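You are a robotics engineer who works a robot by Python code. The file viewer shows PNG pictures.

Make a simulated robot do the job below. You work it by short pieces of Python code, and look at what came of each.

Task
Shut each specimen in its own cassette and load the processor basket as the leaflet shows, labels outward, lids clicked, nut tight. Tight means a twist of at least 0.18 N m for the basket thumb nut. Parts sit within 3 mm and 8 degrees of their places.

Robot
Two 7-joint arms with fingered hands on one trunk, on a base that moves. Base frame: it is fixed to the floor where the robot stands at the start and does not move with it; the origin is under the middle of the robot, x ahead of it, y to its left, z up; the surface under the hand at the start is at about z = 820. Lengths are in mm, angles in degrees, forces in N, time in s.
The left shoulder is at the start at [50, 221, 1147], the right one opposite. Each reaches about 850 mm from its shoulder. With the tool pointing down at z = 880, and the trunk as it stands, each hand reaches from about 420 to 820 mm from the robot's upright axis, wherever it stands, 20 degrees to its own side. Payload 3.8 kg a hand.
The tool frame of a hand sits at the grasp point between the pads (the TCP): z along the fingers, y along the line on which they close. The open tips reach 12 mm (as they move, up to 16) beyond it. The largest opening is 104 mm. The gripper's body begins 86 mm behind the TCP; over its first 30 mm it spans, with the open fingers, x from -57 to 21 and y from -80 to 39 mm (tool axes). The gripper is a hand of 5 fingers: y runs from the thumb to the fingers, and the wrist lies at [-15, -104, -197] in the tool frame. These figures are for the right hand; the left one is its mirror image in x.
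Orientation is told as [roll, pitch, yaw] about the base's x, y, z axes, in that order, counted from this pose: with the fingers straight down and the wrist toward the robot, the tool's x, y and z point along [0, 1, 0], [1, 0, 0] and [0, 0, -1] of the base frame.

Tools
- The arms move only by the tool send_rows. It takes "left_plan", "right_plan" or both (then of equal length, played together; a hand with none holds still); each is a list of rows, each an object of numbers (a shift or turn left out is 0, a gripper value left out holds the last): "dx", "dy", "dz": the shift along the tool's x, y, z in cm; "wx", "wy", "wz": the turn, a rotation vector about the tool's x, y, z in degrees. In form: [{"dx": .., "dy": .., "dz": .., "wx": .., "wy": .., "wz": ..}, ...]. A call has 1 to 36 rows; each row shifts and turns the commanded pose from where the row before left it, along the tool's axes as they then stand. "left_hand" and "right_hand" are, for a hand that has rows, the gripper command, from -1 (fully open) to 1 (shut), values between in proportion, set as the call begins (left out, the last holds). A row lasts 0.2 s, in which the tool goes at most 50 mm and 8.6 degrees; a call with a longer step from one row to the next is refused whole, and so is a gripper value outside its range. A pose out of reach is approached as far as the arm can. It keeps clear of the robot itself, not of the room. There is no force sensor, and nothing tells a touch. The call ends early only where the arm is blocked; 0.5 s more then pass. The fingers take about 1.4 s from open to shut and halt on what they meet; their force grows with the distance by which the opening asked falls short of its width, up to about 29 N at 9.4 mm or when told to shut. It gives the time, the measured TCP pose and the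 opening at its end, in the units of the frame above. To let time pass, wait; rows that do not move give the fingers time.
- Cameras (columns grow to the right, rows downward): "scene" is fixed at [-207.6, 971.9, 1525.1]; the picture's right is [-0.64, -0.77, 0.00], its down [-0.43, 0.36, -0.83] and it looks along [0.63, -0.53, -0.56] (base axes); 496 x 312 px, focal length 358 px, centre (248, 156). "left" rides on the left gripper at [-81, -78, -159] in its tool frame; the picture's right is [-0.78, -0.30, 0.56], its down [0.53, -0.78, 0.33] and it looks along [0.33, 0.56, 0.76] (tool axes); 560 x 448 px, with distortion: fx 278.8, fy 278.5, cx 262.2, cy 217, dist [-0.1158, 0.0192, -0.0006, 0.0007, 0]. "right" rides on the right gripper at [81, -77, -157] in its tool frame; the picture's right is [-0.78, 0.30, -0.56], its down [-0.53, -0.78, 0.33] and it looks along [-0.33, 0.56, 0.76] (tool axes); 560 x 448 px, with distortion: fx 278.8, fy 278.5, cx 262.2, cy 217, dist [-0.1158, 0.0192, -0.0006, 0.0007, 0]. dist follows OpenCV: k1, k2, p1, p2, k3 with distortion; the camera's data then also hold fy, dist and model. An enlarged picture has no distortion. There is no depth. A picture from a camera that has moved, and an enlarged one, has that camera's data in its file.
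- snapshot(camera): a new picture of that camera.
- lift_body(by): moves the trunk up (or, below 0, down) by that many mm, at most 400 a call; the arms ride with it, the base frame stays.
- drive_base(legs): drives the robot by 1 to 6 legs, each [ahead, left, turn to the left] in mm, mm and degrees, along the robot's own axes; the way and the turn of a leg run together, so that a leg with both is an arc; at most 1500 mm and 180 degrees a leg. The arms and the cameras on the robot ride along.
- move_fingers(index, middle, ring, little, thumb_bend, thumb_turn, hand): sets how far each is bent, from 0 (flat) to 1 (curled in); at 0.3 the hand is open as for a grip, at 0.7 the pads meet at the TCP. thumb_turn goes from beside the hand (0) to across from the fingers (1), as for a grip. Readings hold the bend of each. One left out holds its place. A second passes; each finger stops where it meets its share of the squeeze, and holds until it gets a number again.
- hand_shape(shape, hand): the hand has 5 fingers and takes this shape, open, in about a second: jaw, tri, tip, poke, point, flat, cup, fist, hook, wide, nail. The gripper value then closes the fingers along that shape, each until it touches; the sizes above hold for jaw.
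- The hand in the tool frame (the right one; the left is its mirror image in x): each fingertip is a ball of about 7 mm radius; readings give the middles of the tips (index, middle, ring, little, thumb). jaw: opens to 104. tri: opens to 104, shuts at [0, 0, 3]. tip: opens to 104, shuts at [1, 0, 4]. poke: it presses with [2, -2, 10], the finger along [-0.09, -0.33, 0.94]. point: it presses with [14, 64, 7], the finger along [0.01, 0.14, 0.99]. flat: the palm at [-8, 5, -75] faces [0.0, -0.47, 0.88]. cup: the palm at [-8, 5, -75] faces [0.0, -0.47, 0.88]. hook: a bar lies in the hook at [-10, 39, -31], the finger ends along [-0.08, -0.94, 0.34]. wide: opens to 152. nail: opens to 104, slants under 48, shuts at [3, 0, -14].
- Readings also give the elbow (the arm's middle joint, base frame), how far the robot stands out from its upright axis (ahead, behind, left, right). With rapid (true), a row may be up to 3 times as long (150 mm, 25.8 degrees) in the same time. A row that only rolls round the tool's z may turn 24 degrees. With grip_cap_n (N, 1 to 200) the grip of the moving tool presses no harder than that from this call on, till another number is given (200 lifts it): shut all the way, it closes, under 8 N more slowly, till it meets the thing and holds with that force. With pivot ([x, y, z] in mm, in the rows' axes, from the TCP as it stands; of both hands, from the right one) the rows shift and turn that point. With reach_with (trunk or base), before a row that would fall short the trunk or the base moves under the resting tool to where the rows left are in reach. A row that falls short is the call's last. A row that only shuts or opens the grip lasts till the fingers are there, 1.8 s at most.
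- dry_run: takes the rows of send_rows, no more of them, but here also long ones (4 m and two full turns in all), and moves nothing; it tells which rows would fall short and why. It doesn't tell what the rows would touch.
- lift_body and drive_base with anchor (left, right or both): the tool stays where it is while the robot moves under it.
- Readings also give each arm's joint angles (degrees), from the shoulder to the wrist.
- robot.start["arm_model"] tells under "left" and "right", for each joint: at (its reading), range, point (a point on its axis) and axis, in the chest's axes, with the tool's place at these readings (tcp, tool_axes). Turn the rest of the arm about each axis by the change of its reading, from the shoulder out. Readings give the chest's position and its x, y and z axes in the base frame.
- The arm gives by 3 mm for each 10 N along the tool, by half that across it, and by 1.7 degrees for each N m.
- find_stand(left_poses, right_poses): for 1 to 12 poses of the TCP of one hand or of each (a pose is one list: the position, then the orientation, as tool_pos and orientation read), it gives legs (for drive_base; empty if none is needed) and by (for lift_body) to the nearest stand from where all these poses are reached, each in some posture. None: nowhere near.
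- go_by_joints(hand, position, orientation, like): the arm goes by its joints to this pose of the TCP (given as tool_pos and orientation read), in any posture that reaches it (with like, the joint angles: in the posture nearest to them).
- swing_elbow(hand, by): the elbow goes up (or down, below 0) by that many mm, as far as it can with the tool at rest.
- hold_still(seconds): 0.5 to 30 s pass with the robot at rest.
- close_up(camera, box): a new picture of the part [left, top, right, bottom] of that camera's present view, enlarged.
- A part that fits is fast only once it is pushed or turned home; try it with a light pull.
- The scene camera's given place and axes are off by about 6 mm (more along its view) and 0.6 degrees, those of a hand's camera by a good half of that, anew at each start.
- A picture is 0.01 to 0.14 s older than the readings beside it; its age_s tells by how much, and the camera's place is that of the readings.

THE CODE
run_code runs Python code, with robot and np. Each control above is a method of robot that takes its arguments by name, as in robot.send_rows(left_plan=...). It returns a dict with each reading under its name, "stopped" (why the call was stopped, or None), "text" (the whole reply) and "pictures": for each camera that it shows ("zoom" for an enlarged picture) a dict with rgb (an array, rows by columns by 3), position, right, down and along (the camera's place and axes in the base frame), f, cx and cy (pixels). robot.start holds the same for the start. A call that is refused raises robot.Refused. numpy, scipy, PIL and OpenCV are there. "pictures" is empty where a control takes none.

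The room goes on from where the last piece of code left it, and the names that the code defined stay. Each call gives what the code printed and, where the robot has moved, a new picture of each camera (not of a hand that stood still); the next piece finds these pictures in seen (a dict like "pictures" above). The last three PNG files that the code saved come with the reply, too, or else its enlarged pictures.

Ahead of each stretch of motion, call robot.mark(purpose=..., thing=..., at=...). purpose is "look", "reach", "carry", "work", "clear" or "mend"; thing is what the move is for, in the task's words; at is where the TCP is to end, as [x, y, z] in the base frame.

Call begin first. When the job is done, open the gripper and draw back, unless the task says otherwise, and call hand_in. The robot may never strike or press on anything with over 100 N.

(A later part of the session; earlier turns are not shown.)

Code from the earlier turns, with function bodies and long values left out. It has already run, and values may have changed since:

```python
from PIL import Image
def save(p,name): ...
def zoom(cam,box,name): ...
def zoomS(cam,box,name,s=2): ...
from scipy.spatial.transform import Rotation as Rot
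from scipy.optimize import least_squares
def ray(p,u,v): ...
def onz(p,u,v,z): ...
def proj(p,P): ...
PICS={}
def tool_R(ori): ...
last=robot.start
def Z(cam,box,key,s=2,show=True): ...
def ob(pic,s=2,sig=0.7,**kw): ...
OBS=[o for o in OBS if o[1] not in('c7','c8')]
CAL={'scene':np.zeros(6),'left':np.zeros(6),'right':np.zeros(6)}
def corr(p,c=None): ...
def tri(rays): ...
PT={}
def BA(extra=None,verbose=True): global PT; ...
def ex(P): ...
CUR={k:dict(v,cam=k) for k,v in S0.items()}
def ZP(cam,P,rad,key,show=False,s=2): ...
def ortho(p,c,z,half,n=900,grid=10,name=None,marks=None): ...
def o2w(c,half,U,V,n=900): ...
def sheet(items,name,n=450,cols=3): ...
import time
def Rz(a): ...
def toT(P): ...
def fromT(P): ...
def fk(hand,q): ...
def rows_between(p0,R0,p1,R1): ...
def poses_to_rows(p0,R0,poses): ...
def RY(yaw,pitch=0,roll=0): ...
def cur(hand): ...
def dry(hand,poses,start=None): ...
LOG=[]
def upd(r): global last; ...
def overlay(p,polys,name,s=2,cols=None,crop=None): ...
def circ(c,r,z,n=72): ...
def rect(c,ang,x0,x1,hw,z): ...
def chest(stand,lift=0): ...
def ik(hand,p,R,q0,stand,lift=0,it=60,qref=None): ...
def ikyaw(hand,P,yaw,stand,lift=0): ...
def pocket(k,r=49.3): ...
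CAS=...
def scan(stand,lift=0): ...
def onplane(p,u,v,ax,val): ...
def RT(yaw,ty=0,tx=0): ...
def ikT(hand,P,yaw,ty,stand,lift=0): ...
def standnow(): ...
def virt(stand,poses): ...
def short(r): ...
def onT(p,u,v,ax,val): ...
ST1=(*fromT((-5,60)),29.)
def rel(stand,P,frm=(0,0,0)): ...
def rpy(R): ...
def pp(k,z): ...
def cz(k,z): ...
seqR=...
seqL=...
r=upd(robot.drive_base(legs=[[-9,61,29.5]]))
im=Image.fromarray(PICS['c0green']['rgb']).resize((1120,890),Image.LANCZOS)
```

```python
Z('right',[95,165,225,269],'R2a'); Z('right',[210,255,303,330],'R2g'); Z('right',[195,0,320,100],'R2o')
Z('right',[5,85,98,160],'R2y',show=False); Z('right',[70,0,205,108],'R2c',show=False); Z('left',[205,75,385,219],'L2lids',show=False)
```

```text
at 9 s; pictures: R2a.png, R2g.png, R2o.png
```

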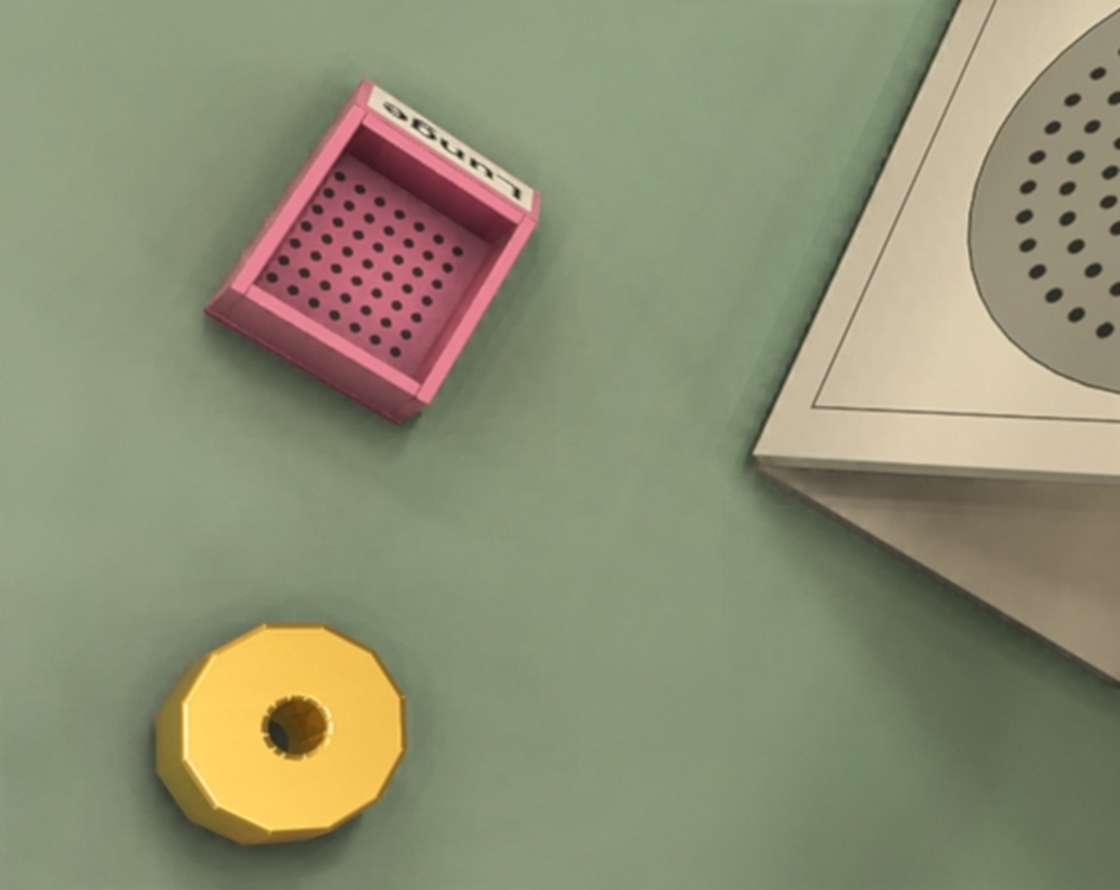

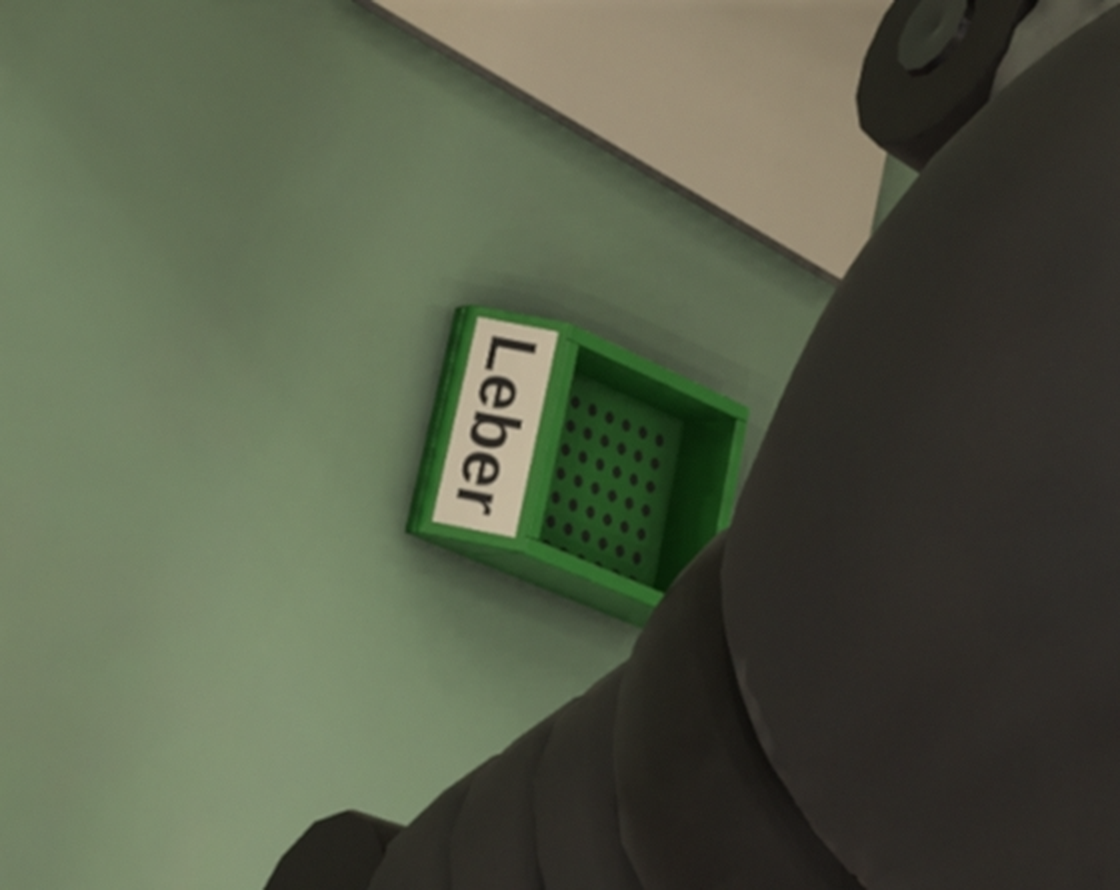

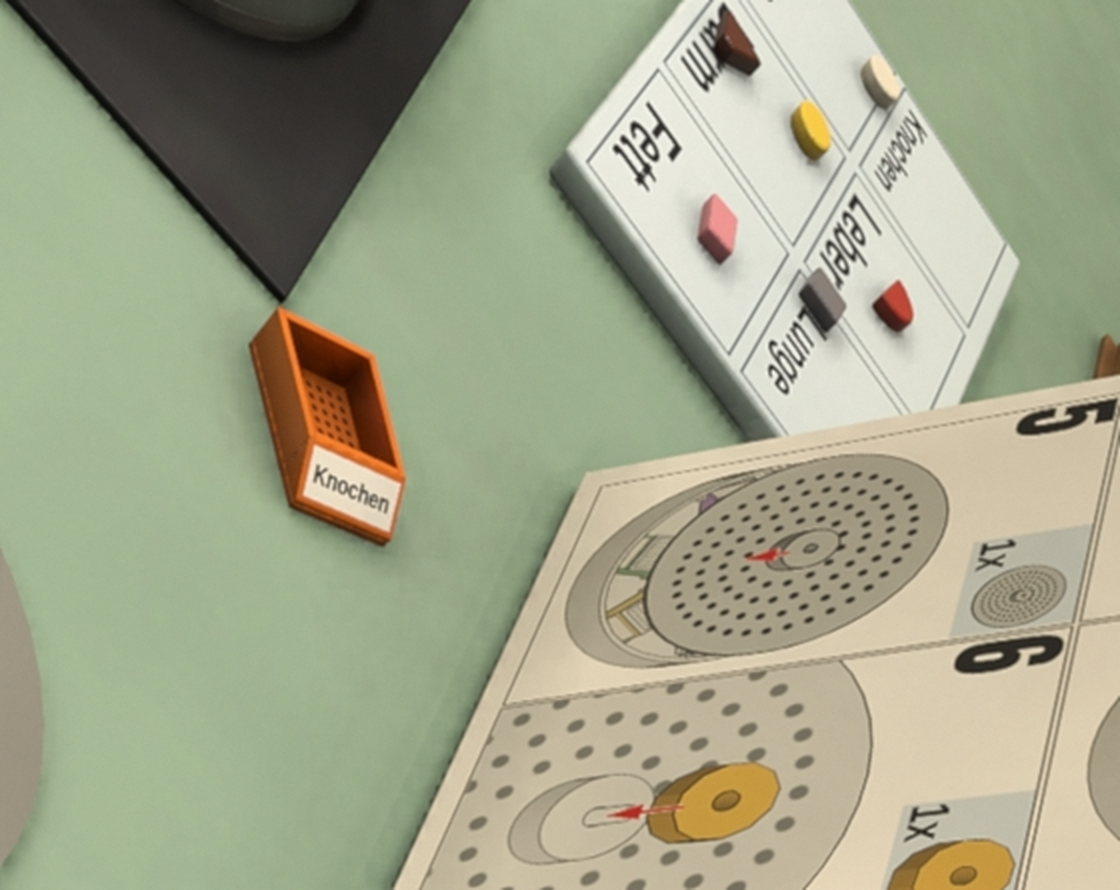

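```python
ob('L2bask',pink_ol=(344,116),pink_or=(471,93),pink_ir=(521,274),pink_il=(384,290),blue_ol=(694,160),blue_or=(818,271),blue_ir=(646,392),blue_il=(537,280),yellow_il=(651,407),yellow_ol=(903,507),yellow_or=(860,653),yellow_ir=(610,540),green_il=(599,548),green_ol=(661,782),green_or=(501,776),green_ir=(447,555),purple_il=(433,546),purple_ol=(285,655),purple_or=(198,536),purple_ir=(338,431),orange_il=(335,415),orange_ol=(162,339),orange_or=(203,230),orange_ir=(374,298),post=(451,402))
ob('Sb2',s=3,pink_or=(401,309),pink_il=(510,521),blue_ol=(657,237),blue_or=(840,253),blue_il=(637,412),blue_ir=(826,431),yellow_ol=(1087,371),yellow_ir=(932,561),green_il=(932,576),green_ir=(826,683),purple_il=(808,688),purple_ir=(608,671),orange_il=(590,661),orange_ir=(505,535),post=(736,297))
ob('L2board',b1=(961,119),b2=(988,367),b3=(992,390),b4=(1023,667),b5=(661,734),b6=(634,738),b7=(333,793),b8=(637,221),b9=(613,229),b10=(340,316),b11=(320,322),b12=(86,397),b13=(337,552),b14=(337,535),b15=(650,476))
ob('L2or',lfL=(140,259),mat4=(595,674),orA=(582,519),orB=(786,624))
ob('R2a',lfR=(814,407),pkA=(429,404),pkB=(231,287),nut=(297,727))
ob('R2g',gl1=(558,332),gl2=(477,317),gl3=(432,522),gl4=(515,537),gB=(748,408))
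ob('R2o',lfL=(601,486),orA=(374,354),orB=(279,309),b4=(587,162),b3=(731,354),b5=(659,70),b12=(1006,245))
def BA(extra=None,verbose=True,ps=(0.3,0.05)):
    global PT,POSEC
    names=sorted({o[1] for o in OBS}); names=[n for n in names if len({o[0] for o in OBS if o[1]==n})>1]
    ob_=[o for o in OBS if o[1] in names]
    X0=[tri([ray(corr(PICS[o[0]]),o[2],o[3]) for o in ob_ if o[1]==n]) for n in names]
    cams=['scene','left','right']
    pics=sorted({o[0] for o in ob_})
    key={k:(PICS[k]['cam'],)+tuple(np.round(PICS[k]['position'],1)) for k in pics if PICS[k]['cam']!='scene'}
    keys=sorted(set(key.values())); nk=len(keys)
    x0=np.concatenate([CAL[c] for c in cams]+[np.zeros(6*nk)]+X0)
    pri={'scene':np.array([4,4,6,.4,.4,.4]),'left':np.array([2.2,2.2,3.3,.25,.25,.25]),'right':np.array([2.2,2.2,3.3,.25,.25,.25])}
    idx={k:[i for i,o in enumerate(ob_) if o[0]==k] for k in pics}
    pi=np.array([names.index(o[1]) for o in ob_]); uv=np.array([o[2:4] for o in ob_]); sg=np.array([o[4] for o in ob_])
    pw=np.array([ps[0]]*3+[ps[1]]*3)
    def f(x):
        C={c:x[6*i:6*i+6] for i,c in enumerate(cams)}; D=x[18:18+6*nk].reshape(-1,6); X=x[18+6*nk:].reshape(-1,3)
        r=np.zeros((len(ob_),2))
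        for k in pics:
            c=C[PICS[k]['cam']]+(D[keys.index(key[k])] if k in key else 0)
            r[idx[k]]=proj(corr(PICS[k],c),X[pi[idx[k]]])-uv[idx[k]]
        out=[(r/sg[:,None]).ravel()]+[C[c]/pri[c] for c in cams]+[(D/pw).ravel()]
        if extra: out.append(np.array(extra(dict(zip(names,X)))))
        return np.concatenate(out)
    s=least_squares(f,x0,loss='soft_l1',f_scale=2,max_nfev=25)
    for i,c in enumerate(cams): CAL[c]=s.x[6*i:6*i+6]
    PT=dict(zip(names,s.x[18+6*nk:].reshape(-1,3)))
    POSEC=dict(zip(keys,s.x[18:18+6*nk].reshape(-1,6)))
    r=s.fun[:2*len(ob_)].reshape(-1,2)
    if verbose:
        print('rms',r.std()); cov=np.linalg.inv(s.jac.T@s.jac); sd=np.sqrt(np.diag(cov))
        for i,c in enumerate(cams): print(c,np.round(CAL[c],2).tolist(),'+-',np.round(sd[6*i:6*i+6],2).tolist())
        for k,v in POSEC.items(): print(k[0],np.array(k[1:]),np.round(v,2).tolist())
        for o,e in zip(ob_,r):
            if np.hypot(*e)>2: print('big',o[:2],e)
    return s
def ex(P):
    out=[]
    for ks in (['b%d'%i for i in range(1,16)],['pkA','pkB','orA','orB','orC','orD','gA','gB'],['lfL','lfR'],[k for k in P if k[-3:] in('_ol','_or','_il','_ir')]):
        z=np.array([P[k][2] for k in ks]); out+=list((z-z.mean())/0.2)
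    return out
t=time.time(); BA(ex); print(time.time()-t)
for k,v in PT.items(): print(k,v,end='; ')
```

```text
rms 0.546323917772412
scene [-2.31, 4.95, 1.66, 0.22, 0.21, 0.22] +- [1.84, 2.47, 2.58, 0.09, 0.08, 0.09]
left [1.28, 1.56, -2.14, -0.58, -0.05, -0.07] +- [1.19, 1.0, 1.83, 0.1, 0.09, 0.08]
right [-1.04, -2.09, -8.39, 0.06, -0.01, 0.06] +- [1.33, 0.71, 1.73, 0.07, 0.08, 0.07]
left [ 270.2  406.4 1260.6] [0.02, 0.06, -0.08, -0.01, 0.02, 0.03]
left [ 428.8  159.  1261.4] [0.0, -0.03, 0.06, -0.0, -0.02, -0.04]
right [ 336.8 -428.5 1160.5] [-0.06, -0.02, -0.21, -0.01, -0.03, 0.03]
right [ 395.2  -73.2 1254.3] [-0.18, -0.01, 0.27, -0.03, -0.03, -0.01]
right [ 479.2 -149.6 1160.2] [0.22, 0.0, -0.09, 0.04, 0.06, -0.02]
big ('S0b', 'orC') [-2.2  0.1]
big ('S0c', 'b15') [-0.1  2.7]
big ('R1a', 'pkB') [-2.3 -2.9]
5.312052011489868
b1 [534.3 531.4 867.3]; b10 [515.9 683.9 867.2]; b11 [515.1 689.8 867.3]; b12 [506.3 763.4 867.2]; b13 [451.5 676.1 867.3]; b14 [456.8 676.9 867.2]; b15 [460.9 596.5 867.4]; b2 [475.1 524.4 867.3]; b3 [469.8 523.6 867.4]; b4 [410.8 516.6 867.3]; b5 [402.  589.7 867.2]; b6 [401.2 595.9 867.3]; b7 [392.6 669.1 867.3]; b8 [525.3 604.6 867.3]; b9 [524.6 610.5 867.3]; blue_il [306.7 439.8 864.9]; blue_ir [285.2 420.8 864.8]; blue_ol [334.5 408.7 864.9]; blue_or [312.8 389.4 864.9]; c1 [ 774.8  185.7 1183.3]; c2 [ 774.8  185.6 1153.5]; c3 [ 760.3  252.1 1153.7]; c4 [ 760.5  252.4 1183.3]; c5 [ 774.6  185.7 1102.7]; c6 [ 760.3  252.  1073. ]; gA [724.1  -7.6 868.9]; gB [717.4  19.  869. ]; gl1 [686.    9.9 868.4]; gl2 [678.8   8.1 861.6]; gl3 [685.5 -16.  861.1]; gl4 [692.2 -14.2 868.3]; green_il [252.9 431.2 864.7]; green_ir [246.7 459.7 864.9]; lfL [471.6 416.5 868.5]; lfR [548.2  22.5 868.3]; mat4 [397.1 364.1 859. ]; nut [519.6 -61.3 871.1]; orA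 [418.1 364.2 868.9]; orB [399.9 343.7 868.8]; orC [423.9 322.5 869. ]; orD [441.8 343.2 868.9]; orange_il [272.6 482.3 864.8]; orange_ir [299.8 473.5 864.8]; pink_il [301.7 471.1 864.8]; pink_or [348.3 451.2 864.8]; pkA [506.1 -16.4 868.9]; pkB [479.2 -21.4 868.8]; pkl1 [499.4  15.9 868.3]; pkl2 [498.3  22.9 861.4]; pkl3 [473.8  18.9 861.5]; pkl4 [475.   11.9 868.2]; post [277.2 451.3 913.6]; purple_il [247.9 462.4 864.8]; purple_ir [269.2 481.7 864.8]; yellow_ir [254.8 429.1 864.8]; yellow_ol [269.  380.3 864.8];
at 9 s; pictures: none, as the robot has not moved
```

```python
from scipy.interpolate import PchipInterpolator
from scipy.spatial.transform import RotationSpline, Slerp
def gval(w): return float(np.clip(1-2*w/104,-1,1))
def path(p0,R0,wps,v=40,w=7.5,endv=None,n=None):
    P=[np.array(p0,float)]+[np.array(a[0],float) for a in wps]; Rs=[R0]+[a[1] for a in wps]
    seg=[]
    for i in range(len(P)-1):
        vv=wps[i][2] if len(wps[i])>2 else v
        seg.append(max(np.linalg.norm(P[i+1]-P[i])/vv,Rot.from_matrix(Rs[i].T@Rs[i+1]).magnitude()*57.3/w,1e-3))
    s=np.concatenate([[0],np.cumsum(seg)]); f=PchipInterpolator(s,np.array(P)); sl=Slerp(s,Rot.from_matrix(np.array(Rs)))
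    N=n or int(np.ceil(s[-1]+ (1 if s[-1]>1.5 else 0)))
    while True:
        wts=np.ones(N)
        if N>=3: wts[0]=wts[-1]=0.5
        ss=np.minimum(np.cumsum(wts)/wts.sum()*s[-1],s[-1])
        poses=[(f(a),sl(a).as_matrix()) for a in ss]
        rows=poses_to_rows(p0,R0,poses)
        if max(np.linalg.norm([r['dx'],r['dy'],r['dz']]) for r in rows)<4.95 and max(np.linalg.norm([r['wx'],r['wy'],r['wz']]) for r in rows)<8.5: return rows,poses
        N+=1
def rep(hand):
    print(hand,'pos',last[hand+'_tool_pos'],'ori',last[hand+'_orientation'],'open',last[hand+'_opening'],'tips',last[hand+'_fingertips'][0],last[hand+'_fingertips'][4],'q',last[hand+'_joint angles'],'elb',last[hand+'_elbow'],'t',last['clock'])
def move(hand,wps,g=None,v=40,w=7.5,cap=None,check=True,pad=0,**kw):
    p0,R0=cur(hand); rows,poses=path(p0,R0,wps,v,w); rows+= [dict(dx=0.)]*pad
    if check:
        for i in range(0,len(rows),36):
            d=robot.dry_run(**{hand+'_plan':rows[:36]}) if len(rows)<=36 else dry(hand,poses[1::2]+poses[-1:])
            if 'every row is in reach' not in d['text']: print('NOT MOVED:',d['text'][:400]); return None
            break
    for i in range(0,len(rows),36):
        a={hand+'_plan':rows[i:i+36]}
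        if g is not None: a[hand+'_hand']=g
        if cap is not None: a['grip_cap_n']=cap
        r=upd(robot.send_rows(**a,**kw))
        if r['stopped']: break
    p,R=cur(hand); print('rows',len(rows),'err',np.round(p-np.array(wps[-1][0]),2).tolist(),np.round(Rot.from_matrix(R@wps[-1][1].T).as_rotvec(degrees=True),2).tolist()); rep(hand)
    return r
def T3(X,Y,z): return np.array([*fromT((X,Y)),z])
def dirv(a): return np.array([np.cos(np.radians(a)),np.sin(np.radians(a)),0])
gd=np.degrees(np.arctan2(*(PT['gB']-PT['gA'])[1::-1]))+90; gc=(PT['gA']+PT['gB'])/2+dirv(gd)*19
print(gd,gc,toT(gc))
Rg=RT(gd-90,-15)
tgt=np.array([gc[0],gc[1],865.5])-Rg@np.array([0,0,7])
robot.mark(purpose='reach',thing='green cassette',at=[float(a) for a in tgt])
move('right',[(T3(660,-170,945),Rg),(tgt+[0,0,28],Rg,25)],g=gval(42))
```

```text
194.1195458375861 [702.3   1.1 869. ] [ 688.5 -139. ]
rows 7 err [1.31, -2.02, 3.14] [0.22, 0.36, -0.12]
right pos [701.9, -1.4, 903.4] ori [-14.7, -0.3, 104.0] open 41.5 tips [0.0, 27.9, 4.4] [0.4, -29.3, 3.4] q [73.1, 58.9, -56.8, 61.3, 107.8, -73.0, -85.6] elb [386.4, -240.2, 1087.2] t 11.8
at 12 s; pictures: scene, right
```

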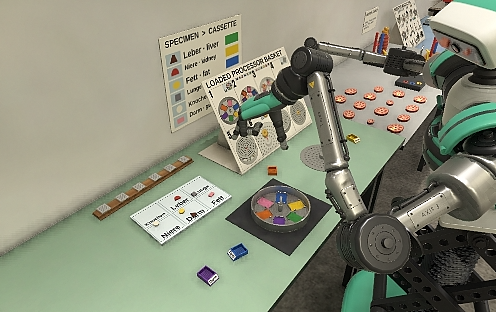

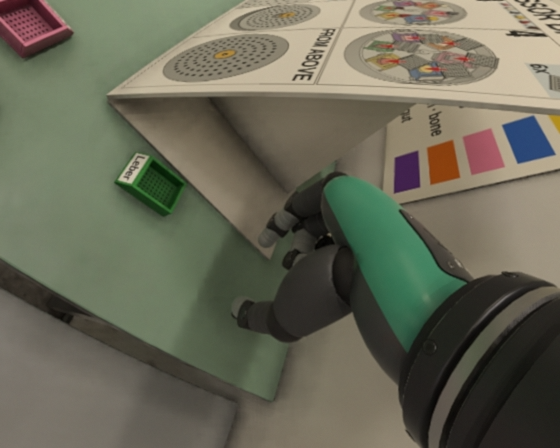

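```python
old=CUR['right']; print({k:v for k,v in old.items() if k!='rgb'})
print(proj(corr(old),gc),proj(corr(old),PT['lfR']),proj(corr(old),PT['pkA']))
r=upd(robot.snapshot(camera='right')); print(r['text'])
print({k:v for k,v in CUR['right'].items() if k!='rgb'})
print(proj(corr(CUR['right']),gc))
save(CUR['right'],'z1.png')
```

```text
{'position': array([ 395.2,  -73.2, 1254.4]), 'right': array([ 0.3, -0.8,  0.6]), 'down': array([-0.8, -0.5, -0.3]), 'along': array([ 0.6, -0.3, -0.8]), 'f': 278.8, 'cx': 262.2, 'cy': 217.0, 'fy': 278.5, 'dist': array([-0.1,  0. , -0. ,  0. ,  0. ]), 'model': 'radial', 'age_s': 0.045, 'cam': 'right'}
[[153.6 127.9]] [[ 82.  187.9]] [[ 89.3 227.8]]
taken
{'position': array([ 604.6, -104.6, 1033. ]), 'right': array([0.5, 0.4, 0.7]), 'down': array([ 0.8, -0.6, -0.2]), 'along': array([ 0.4,  0.7, -0.6]), 'f': 278.8, 'cx': 262.2, 'cy': 217.0, 'fy': 278.5, 'dist': array([-0.1,  0. , -0. ,  0. ,  0. ]), 'model': 'radial', 'age_s': 0.05, 'cam': 'right'}
[[233.  272.4]]
at 12 s; pictures: z1.png
```

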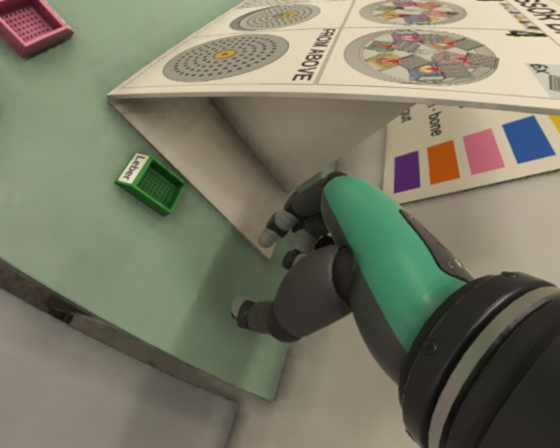

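```python
q=corr(CUR['right'])
print(proj(q,PT['lfR']),proj(q,PT['pkA']))
print(onz(q,150,185,866), onz(q,108,96,860), onz(q,275,400,857), onz(q,271,260,859))
Z('right',[100,140,205,224],'z1'); Z('right',[200,200,350,340],'z2')
print(LOG[-1]['text'])
```

```text
[[123.1  88.3]] [[27.1 46.3]]
[610.8  -5.7 866. ] [546.5  14.6 860. ] [824.6 -44.8 857. ] [736.6  50.8 859. ]
clock: 11.8
left_tool_pos: [297.6, 514.6, 1101.2]
left_orientation: [-0.1, 0.0, 29.5]
left_opening: 104.1
left_shape: tip
left_bend: [0.3, 0.93, 0.95, 0.96, 0.3, 0.97]
left_fingertips: [[0.3, 58.0, 2.2], [9.1, -4.2, -47.8], [25.5, -7.5, -54.0], [35.7, -8.2, -61.2], [-0.4, -59.6, 1.8]]
left_joint angles: [69.8, 48.5, -26.7, 114.8, 56.9, -108.2, 38.0]
left_elbow: [-24.5, 549.7, 1071.2]
right_tool_pos: [701.9, -1.4, 903.4]
right_orientation: [-14.7, -0.3, 104.0]
right_opening: 41.5
right_shape: tip
right_bend: [0.53, 0.93, 0.95, 0.96, 0.54, 1.0]
right_fingertips: [[0.0, 27.9, 4.4], [-9.2, -3.7, -46.9], [-24.7, -6.9, -54.9], [-36.0, -7.6, -61.9], [0.4, -29.3, 3.4]]
right_joint angles: [73.1, 58.9, -56.8, 61.3, 107.8, -73.0, -85.6]
right_elbow: [386.4, -240.2, 1087.2]
right joints allow a turn about the tool's z of: [250.0, -50.0]
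trunk travel left (down, up): [-222.0, 234.0]
robot x, y, heading: [-25.1, 59.4, 29.5]
stands out: [651.0, 370.0, 511.0, 554.0]
chest position: [-13.1, 62.3, 1149.0]
chest axes: [[0.8615, 0.4868, -0.1442], [-0.492, 0.8706, 0.0], [0.1256, 0.0709, 0.9895]]
at 12 s; pictures: z1.png, z2.png
```

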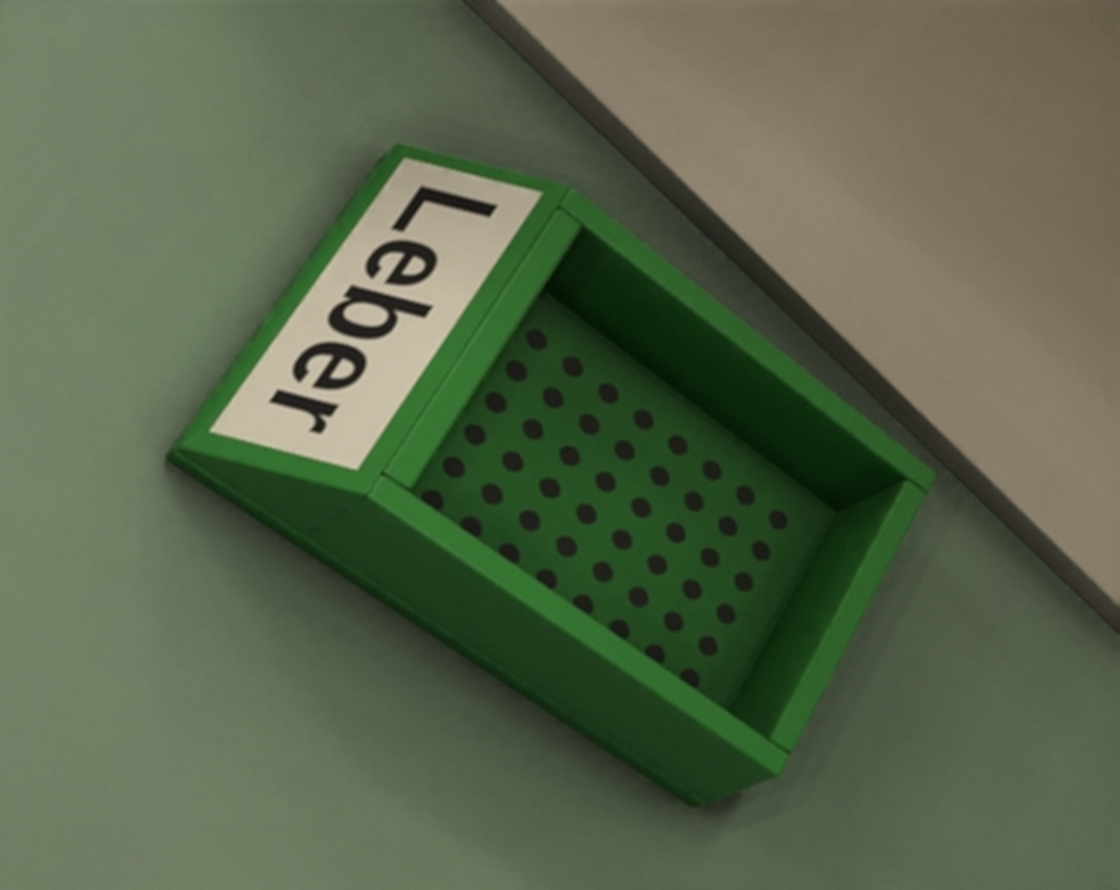

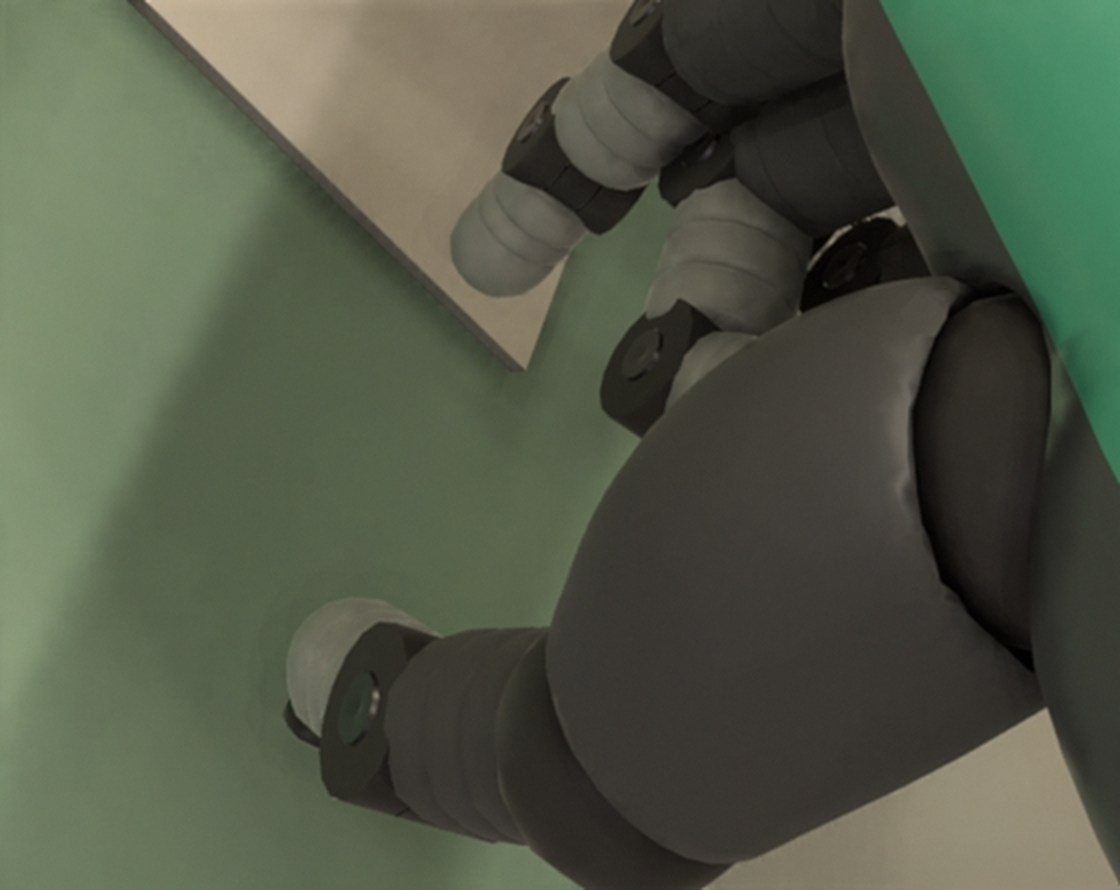

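```python
PICS['R3g']=PICS['z1']; PICS['R3f']=PICS['z2']
def see():
    for c in('scene','left','right'): upd(robot.snapshot(camera=c))
see()
Z('right',[0,0,150,120],'R3a')
q=corr(PICS['R3g'])
for n,(u,v,z) in dict(A=(782,775,869),B=(936,476,869),C=(569,186,869),D=(368,495,869),Ab=(696,806,857),F=(166,461,857),F2=(172,450,859),G=(397,143,859)).items(): print(n,onz(q,u/2,v/2,z))
ortho(PICS['R3g'],(610,-5),869,30,name='o1.png')
save(CUR['scene'],'z3.png')
```

```text
A [634.6  -8.2 869. ]
B [626.1  17.8 869. ]
C [595.7   8.  869. ]
D [604.4 -18.2 869. ]
Ab [634.6  -8.  857. ]
F [596.1 -20.8 857. ]
F2 [595.8 -21.  859. ]
G [587.3   6.  859. ]
at 12 s; pictures: R3a.png, o1.png, z3.png
```

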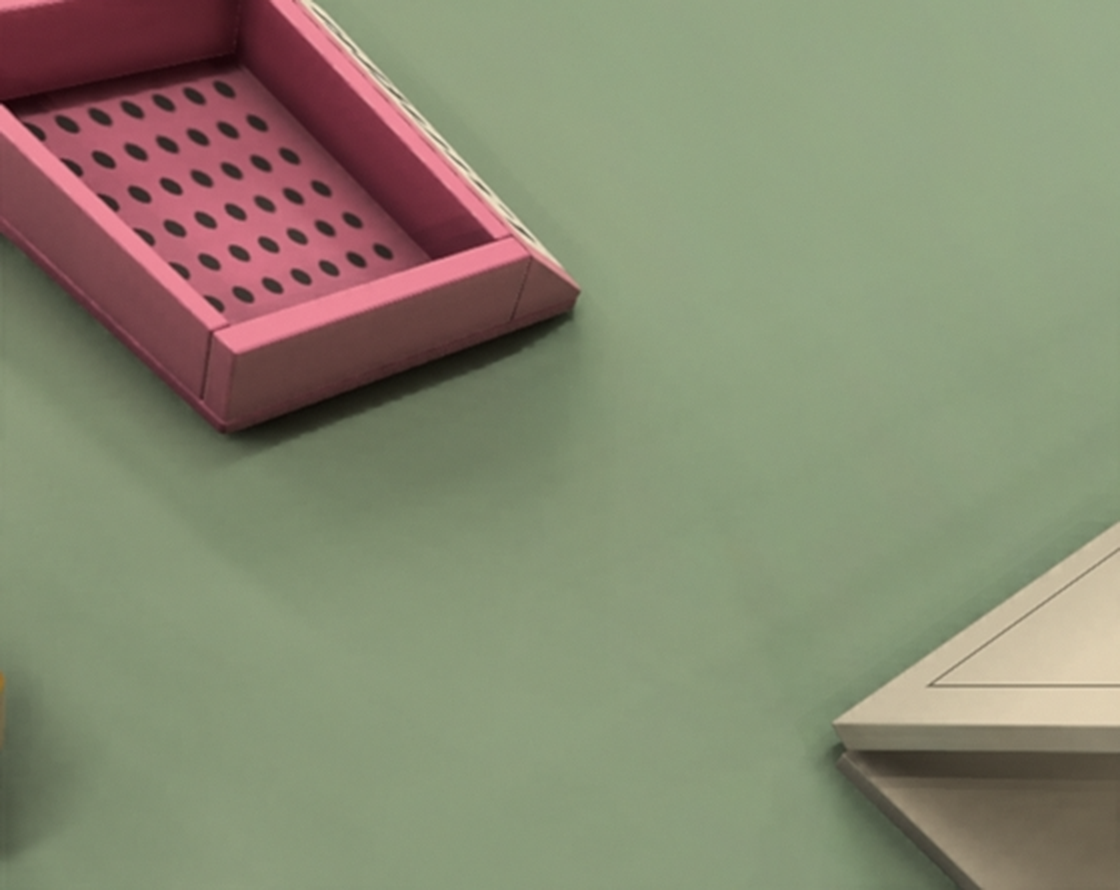

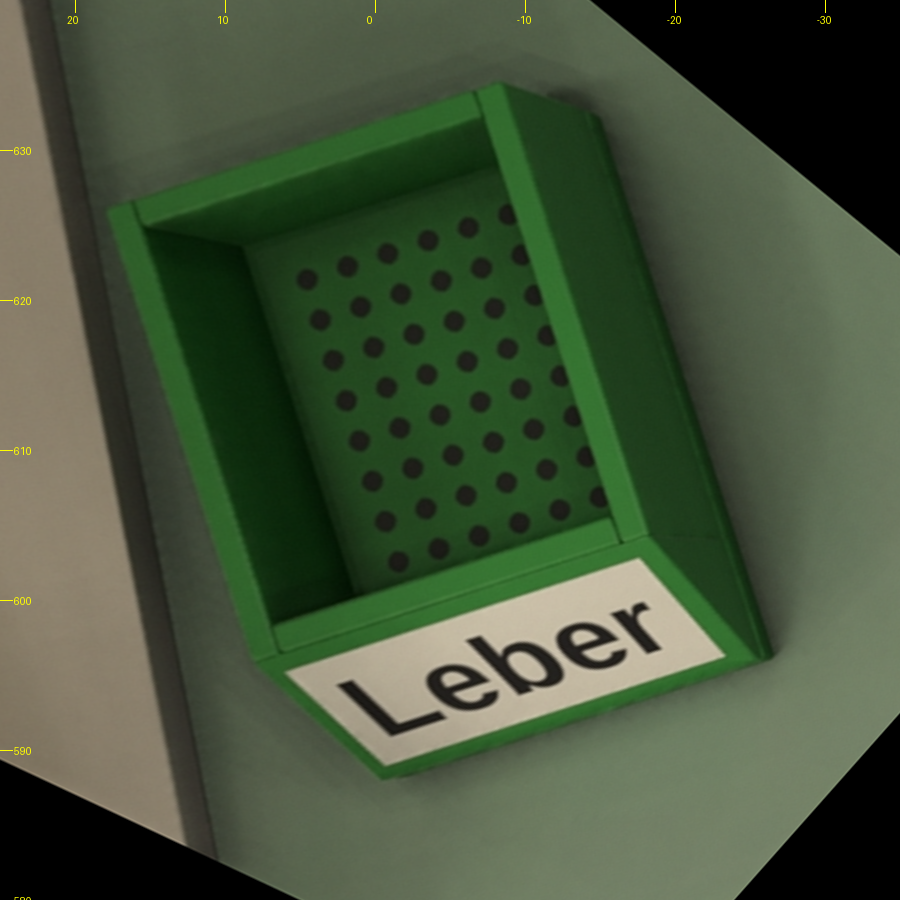

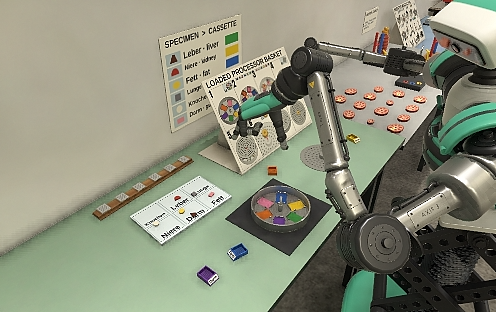

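```python
ob('R3a',lfR=(930,686),pkA=(231,352))
BA(ex)
p,R=cur('right'); q=corr(PICS['R3f'])
for t in (last['right_fingertips'][0],last['right_fingertips'][4]):
    P=p+R@np.array(t); print(proj(q,P)*2, 7*q['f']*2/np.linalg.norm(P-q['position']), proj(PICS['R3f'],P)*2)
zt=PT['pkA'][2]; print('top',zt)
q=corr(PICS['R3g'])
G={n:onz(q,u/2,v/2,z) for n,(u,v,z) in dict(A=(782,775,zt),B=(936,476,zt),C=(569,186,zt),D=(368,495,zt),Ab=(696,806,zt-12),F=(166,461,zt-12),e1=(495,0,zt-9),e2=(1120,600,zt-9)).items()}
for n,v in G.items(): print(n,v,toT(v))
print(np.linalg.norm(G['A']-G['B']),np.linalg.norm(G['A']-G['D']),np.linalg.norm(G['Ab']-G['F']))
q=corr(CUR['right']); 
for uv in [(108,96),(300,95),(555,110)]:
    P=onT(q,*uv,1,toT(G['e1'])[1]); print(P,toT(P))
Z('right',[220,205,313,280],'R3i')
```

```text
rms 0.5519434411944081
scene [-2.6, 5.18, 2.88, 0.22, 0.23, 0.23] +- [1.75, 2.45, 2.49, 0.09, 0.07, 0.09]
left [1.78, 1.45, -1.62, -0.57, -0.03, -0.05] +- [1.13, 0.98, 1.78, 0.09, 0.09, 0.08]
right [-1.11, -1.84, -7.67, 0.05, -0.03, 0.09] +- [1.31, 0.67, 1.67, 0.06, 0.08, 0.07]
left [ 270.2  406.4 1260.6] [0.06, 0.05, -0.09, -0.01, 0.03, 0.03]
left [ 428.8  159.  1261.4] [-0.03, -0.03, 0.08, -0.0, -0.03, -0.03]
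right [ 336.8 -428.5 1160.5] [-0.12, -0.04, -0.25, 0.01, -0.04, 0.02]
right [ 395.2  -73.2 1254.3] [-0.19, -0.02, 0.35, -0.03, -0.03, -0.02]
right [ 479.2 -149.6 1160.2] [0.08, 0.12, -0.31, 0.04, 0.05, -0.02]
right [ 604.6 -104.6 1033. ] [0.21, -0.09, 0.18, -0.01, 0.02, 0.02]
big ('S0b', 'orC') [-2.2  0.1]
big ('S0c', 'b15') [-0.1  2.7]
big ('R1a', 'pkB') [-2.5 -2.9]
big ('R2a', 'pkB') [-0.1  2.1]
[[531.2 252.2]] 55.57015981068145 [[523.  240.9]]
[[383.7 691.2]] 62.16119293258824 [[367.  696.9]]
top 868.3884696027444
A [635.   -7.9 868.4] [ 620.7 -134.3]
B [626.5  18.1 868.4] [ 617.5 -107.2]
C [596.1   8.3 868.4] [ 585.8 -110.7]
D [604.7 -17.8 868.4] [ 589.  -138.1]
Ab [635.   -7.7 856.4] [ 620.7 -134.2]
F [596.5 -20.5 856.4] [ 580.4 -139. ]
e1 [583.1  19.4 859.4] [575.2 -97.3]
e2 [645.1  32.1 859.4] [638.6 -97.2]
27.312057390573035 31.88535528430019 40.60125933370769
[548.   12.2 863.3] [539.4 -97.3]
[612.3  25.3 975.3] [605.  -97.3]
[ 665.1   36.  1070.3] [658.9 -97.3]
at 12 s; pictures: R3i.png
```

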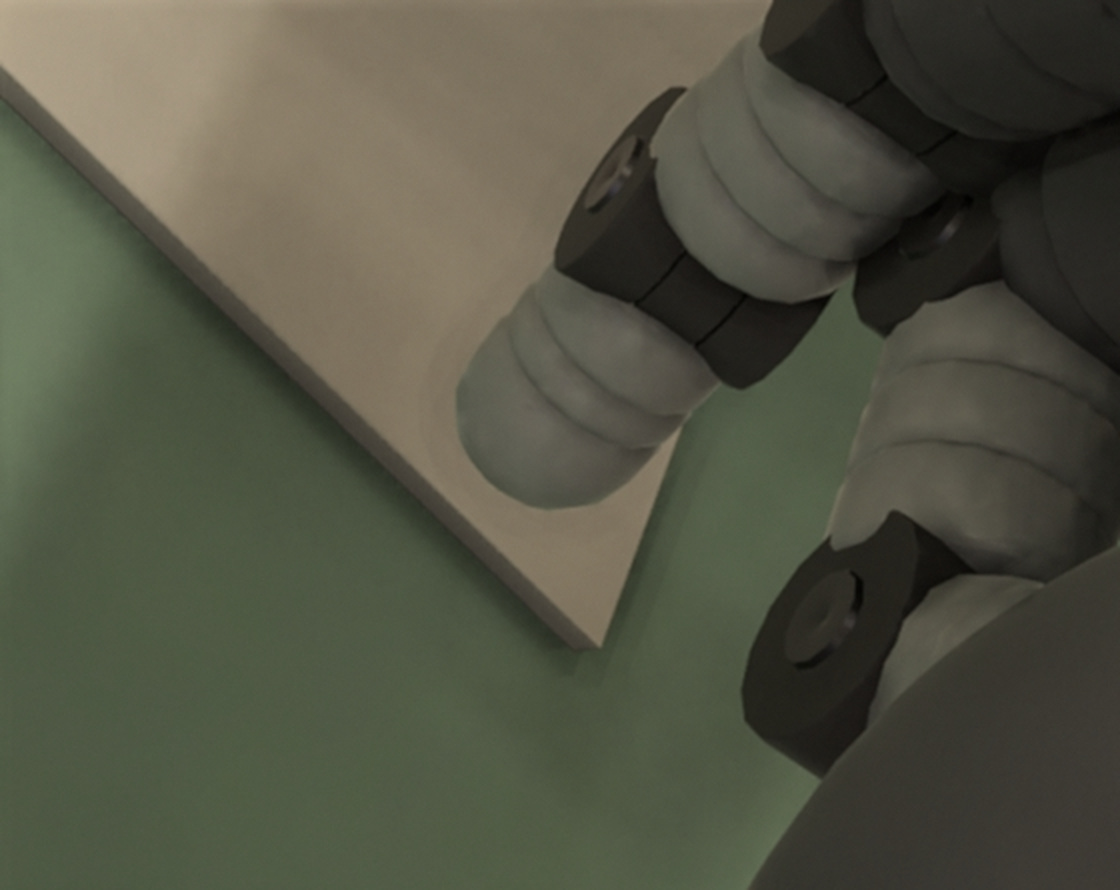

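```python
ZT=856.4
gd=198.1; gc=(G['A']+G['B'])/2+dirv(gd)*20.3; Rg=RT(gd-90,0)
tg=np.array([gc[0],gc[1],0])-Rg[:,1]*30-Rg[:,0]*0.5; tg[2]=870.2
print(gc,tg,toT(tg))
robot.mark(purpose='mend',thing='green cassette',at=[float(a) for a in tg])
move('right',[(T3(650,-163,899),RT(106,-8),25),(T3(toT(tg)[0]+5,-160,888),Rg,25),(tg+[0,0,14],Rg,10)],g=gval(95))
see(); Z('right',[190,160,350,288],'R4g'); Z('scene',[275,60,358,140],'z1')
```

```text
[611.5  -1.2 868.4] [621.3 -29.6 870.2] [ 602.9 -152.9]
rows 6 err [-0.98, 2.48, -1.5] [-0.06, -0.13, 0.1]
right pos [620.3, -27.1, 882.7] ori [-0.1, 0.1, 108.2] open 94.3 tips [0.5, 54.0, 4.3] [0.6, -56.2, 2.5] q [70.2, 65.8, -60.4, 70.5, 114.5, -81.8, -79.9] elb [373.0, -266.6, 1089.2] t 13.3
at 13 s; pictures: scene, right, R4g.png, z1.png
```

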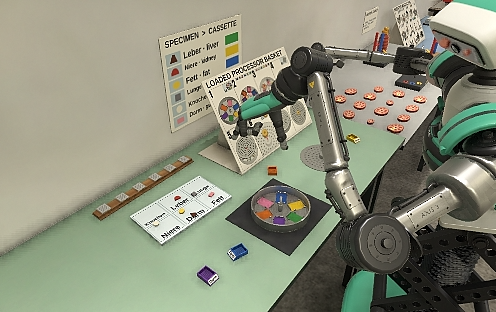

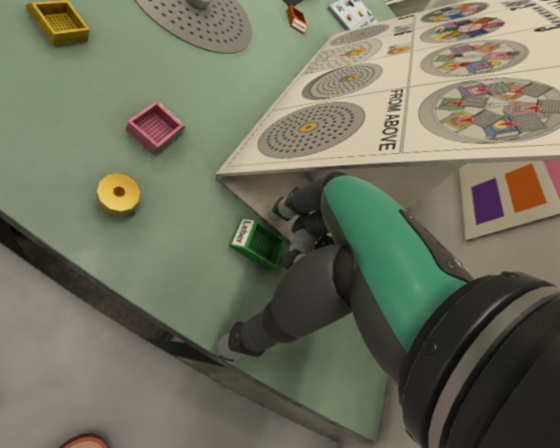

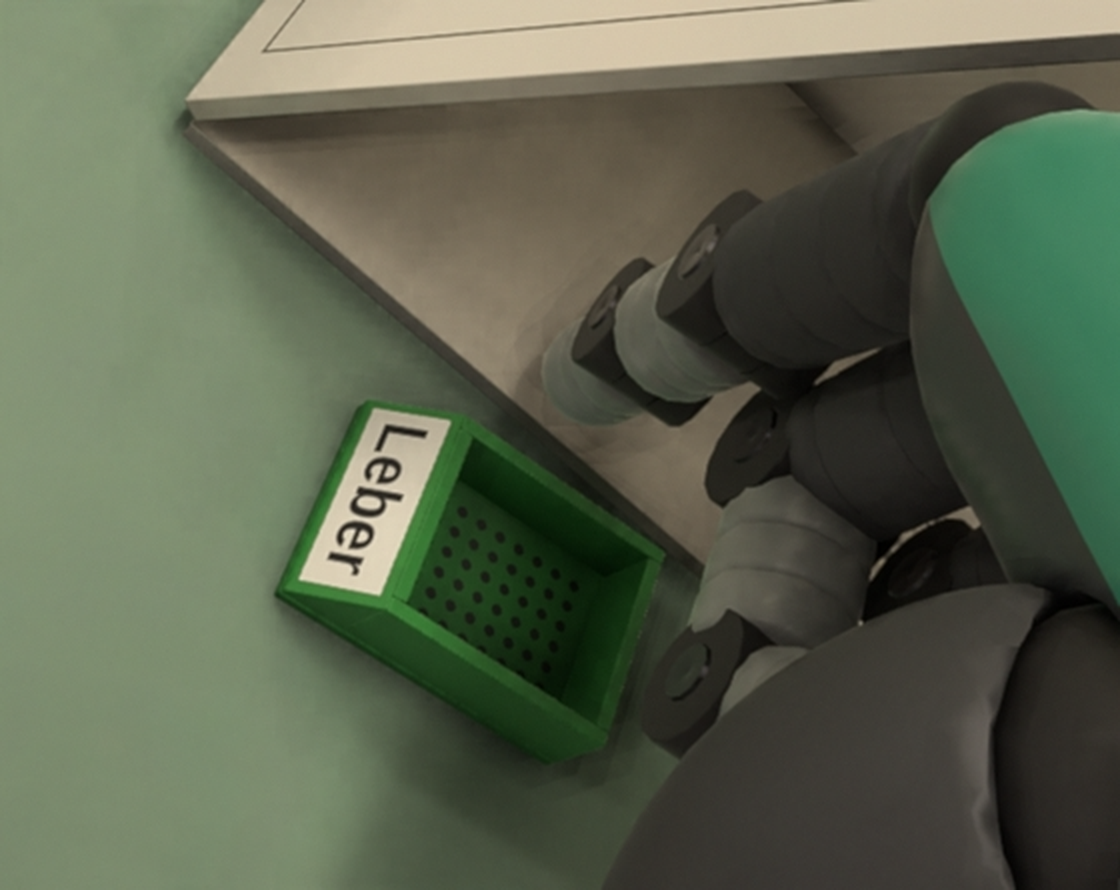

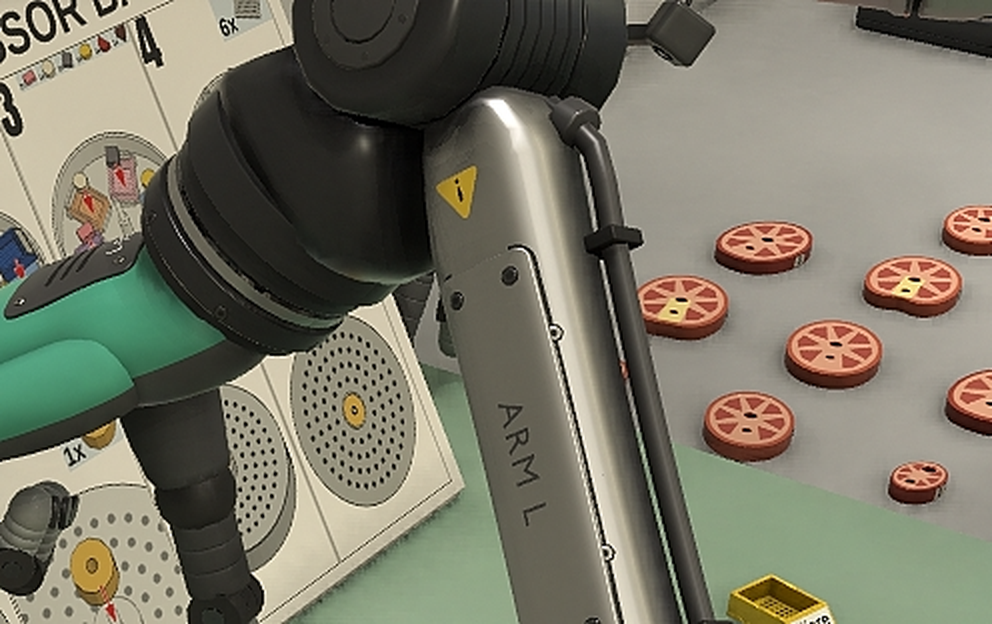

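```python
Z('right',[85,90,250,222],'R4a')
ob('R3g',hA=(782,775),hB=(936,476),hl1=(543,193),hl2=(404,158),hl3=(208,432),hl4=(359,470))
ob('R4g',lfR=(265,51),hA=(605,741),hB=(665,555),hl1=(450,420),hl2=(374,408),hl3=(299,580),hl4=(381,595))
print(proj(corr(PICS['R4g']),PT['lfR'])*2, proj(corr(PICS['R4g']),np.array([G['A'],G['B']]))*2)
p,R=cur('right'); print('index',p+R@np.array(last['right_fingertips'][0]),toT(p+R@np.array(last['right_fingertips'][0])),proj(corr(PICS['R4g']),p+R@np.array(last['right_fingertips'][0]))*2)
```

```text
[[265.4  45.7]] [[601.8 739.1]
 [661.  547.3]]
index [603.   24.  878.3] [595.7 -96.7] [[612.5 350.8]]
at 13 s; pictures: R4a.png
```

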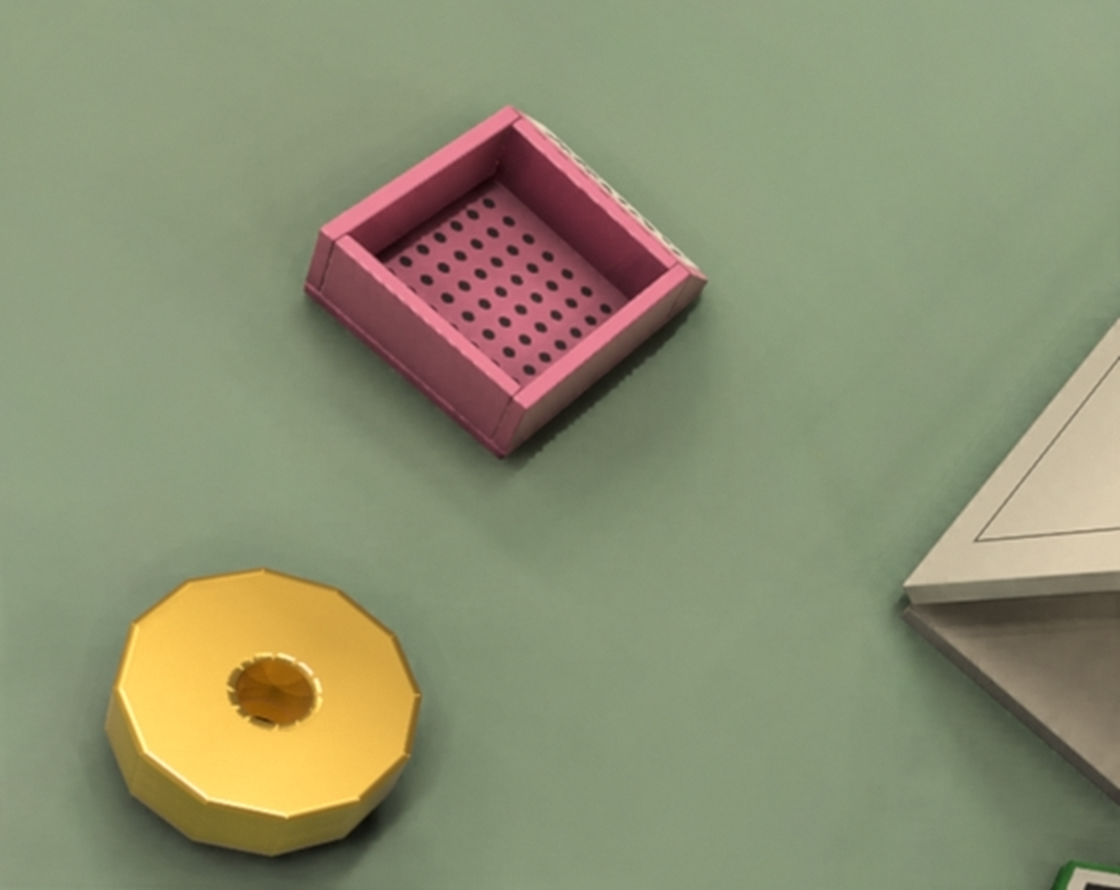

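```python
ob('R4a',lfR=(976,541),pkA=(524,408),pkB=(321,230),nut=(274,691))
def grip(hand,w,cap=None,n=1):
    a={hand+'_plan':[dict(dx=0.)]*n,hand+'_hand':(1.0 if w<=0 else gval(w))}
    if cap is not None: a['grip_cap_n']=cap
    r=upd(robot.send_rows(**a)); rep(hand); return r
tg[2]=871.2
robot.mark(purpose='reach',thing='green cassette',at=[float(a) for a in tg])
move('right',[(tg,Rg,6)])
grip('right',36)
see(); Z('right',[200,210,325,310],'R5g')
```

```text
rows 3 err [0.02, -1.02, 0.6] [0.22, -0.03, 0.1]
right pos [621.3, -30.6, 871.8] ori [-0.1, -0.2, 108.2] open 94.4 tips [0.1, 54.7, 4.7] [0.6, -56.2, 2.5] q [69.0, 65.3, -60.4, 69.4, 114.6, -81.0, -81.4] elb [369.3, -264.8, 1084.2] t 14.3
right pos [621.7, -29.0, 870.7] ori [-0.1, -0.2, 108.2] open 45.6 tips [0.1, 27.2, 4.5] [-0.1, -30.9, 3.4] q [69.1, 65.3, -60.4, 69.4, 114.6, -81.0, -81.2] elb [371.6, -266.5, 1085.2] t 15.4
at 16 s; pictures: scene, right, R5g.png
```

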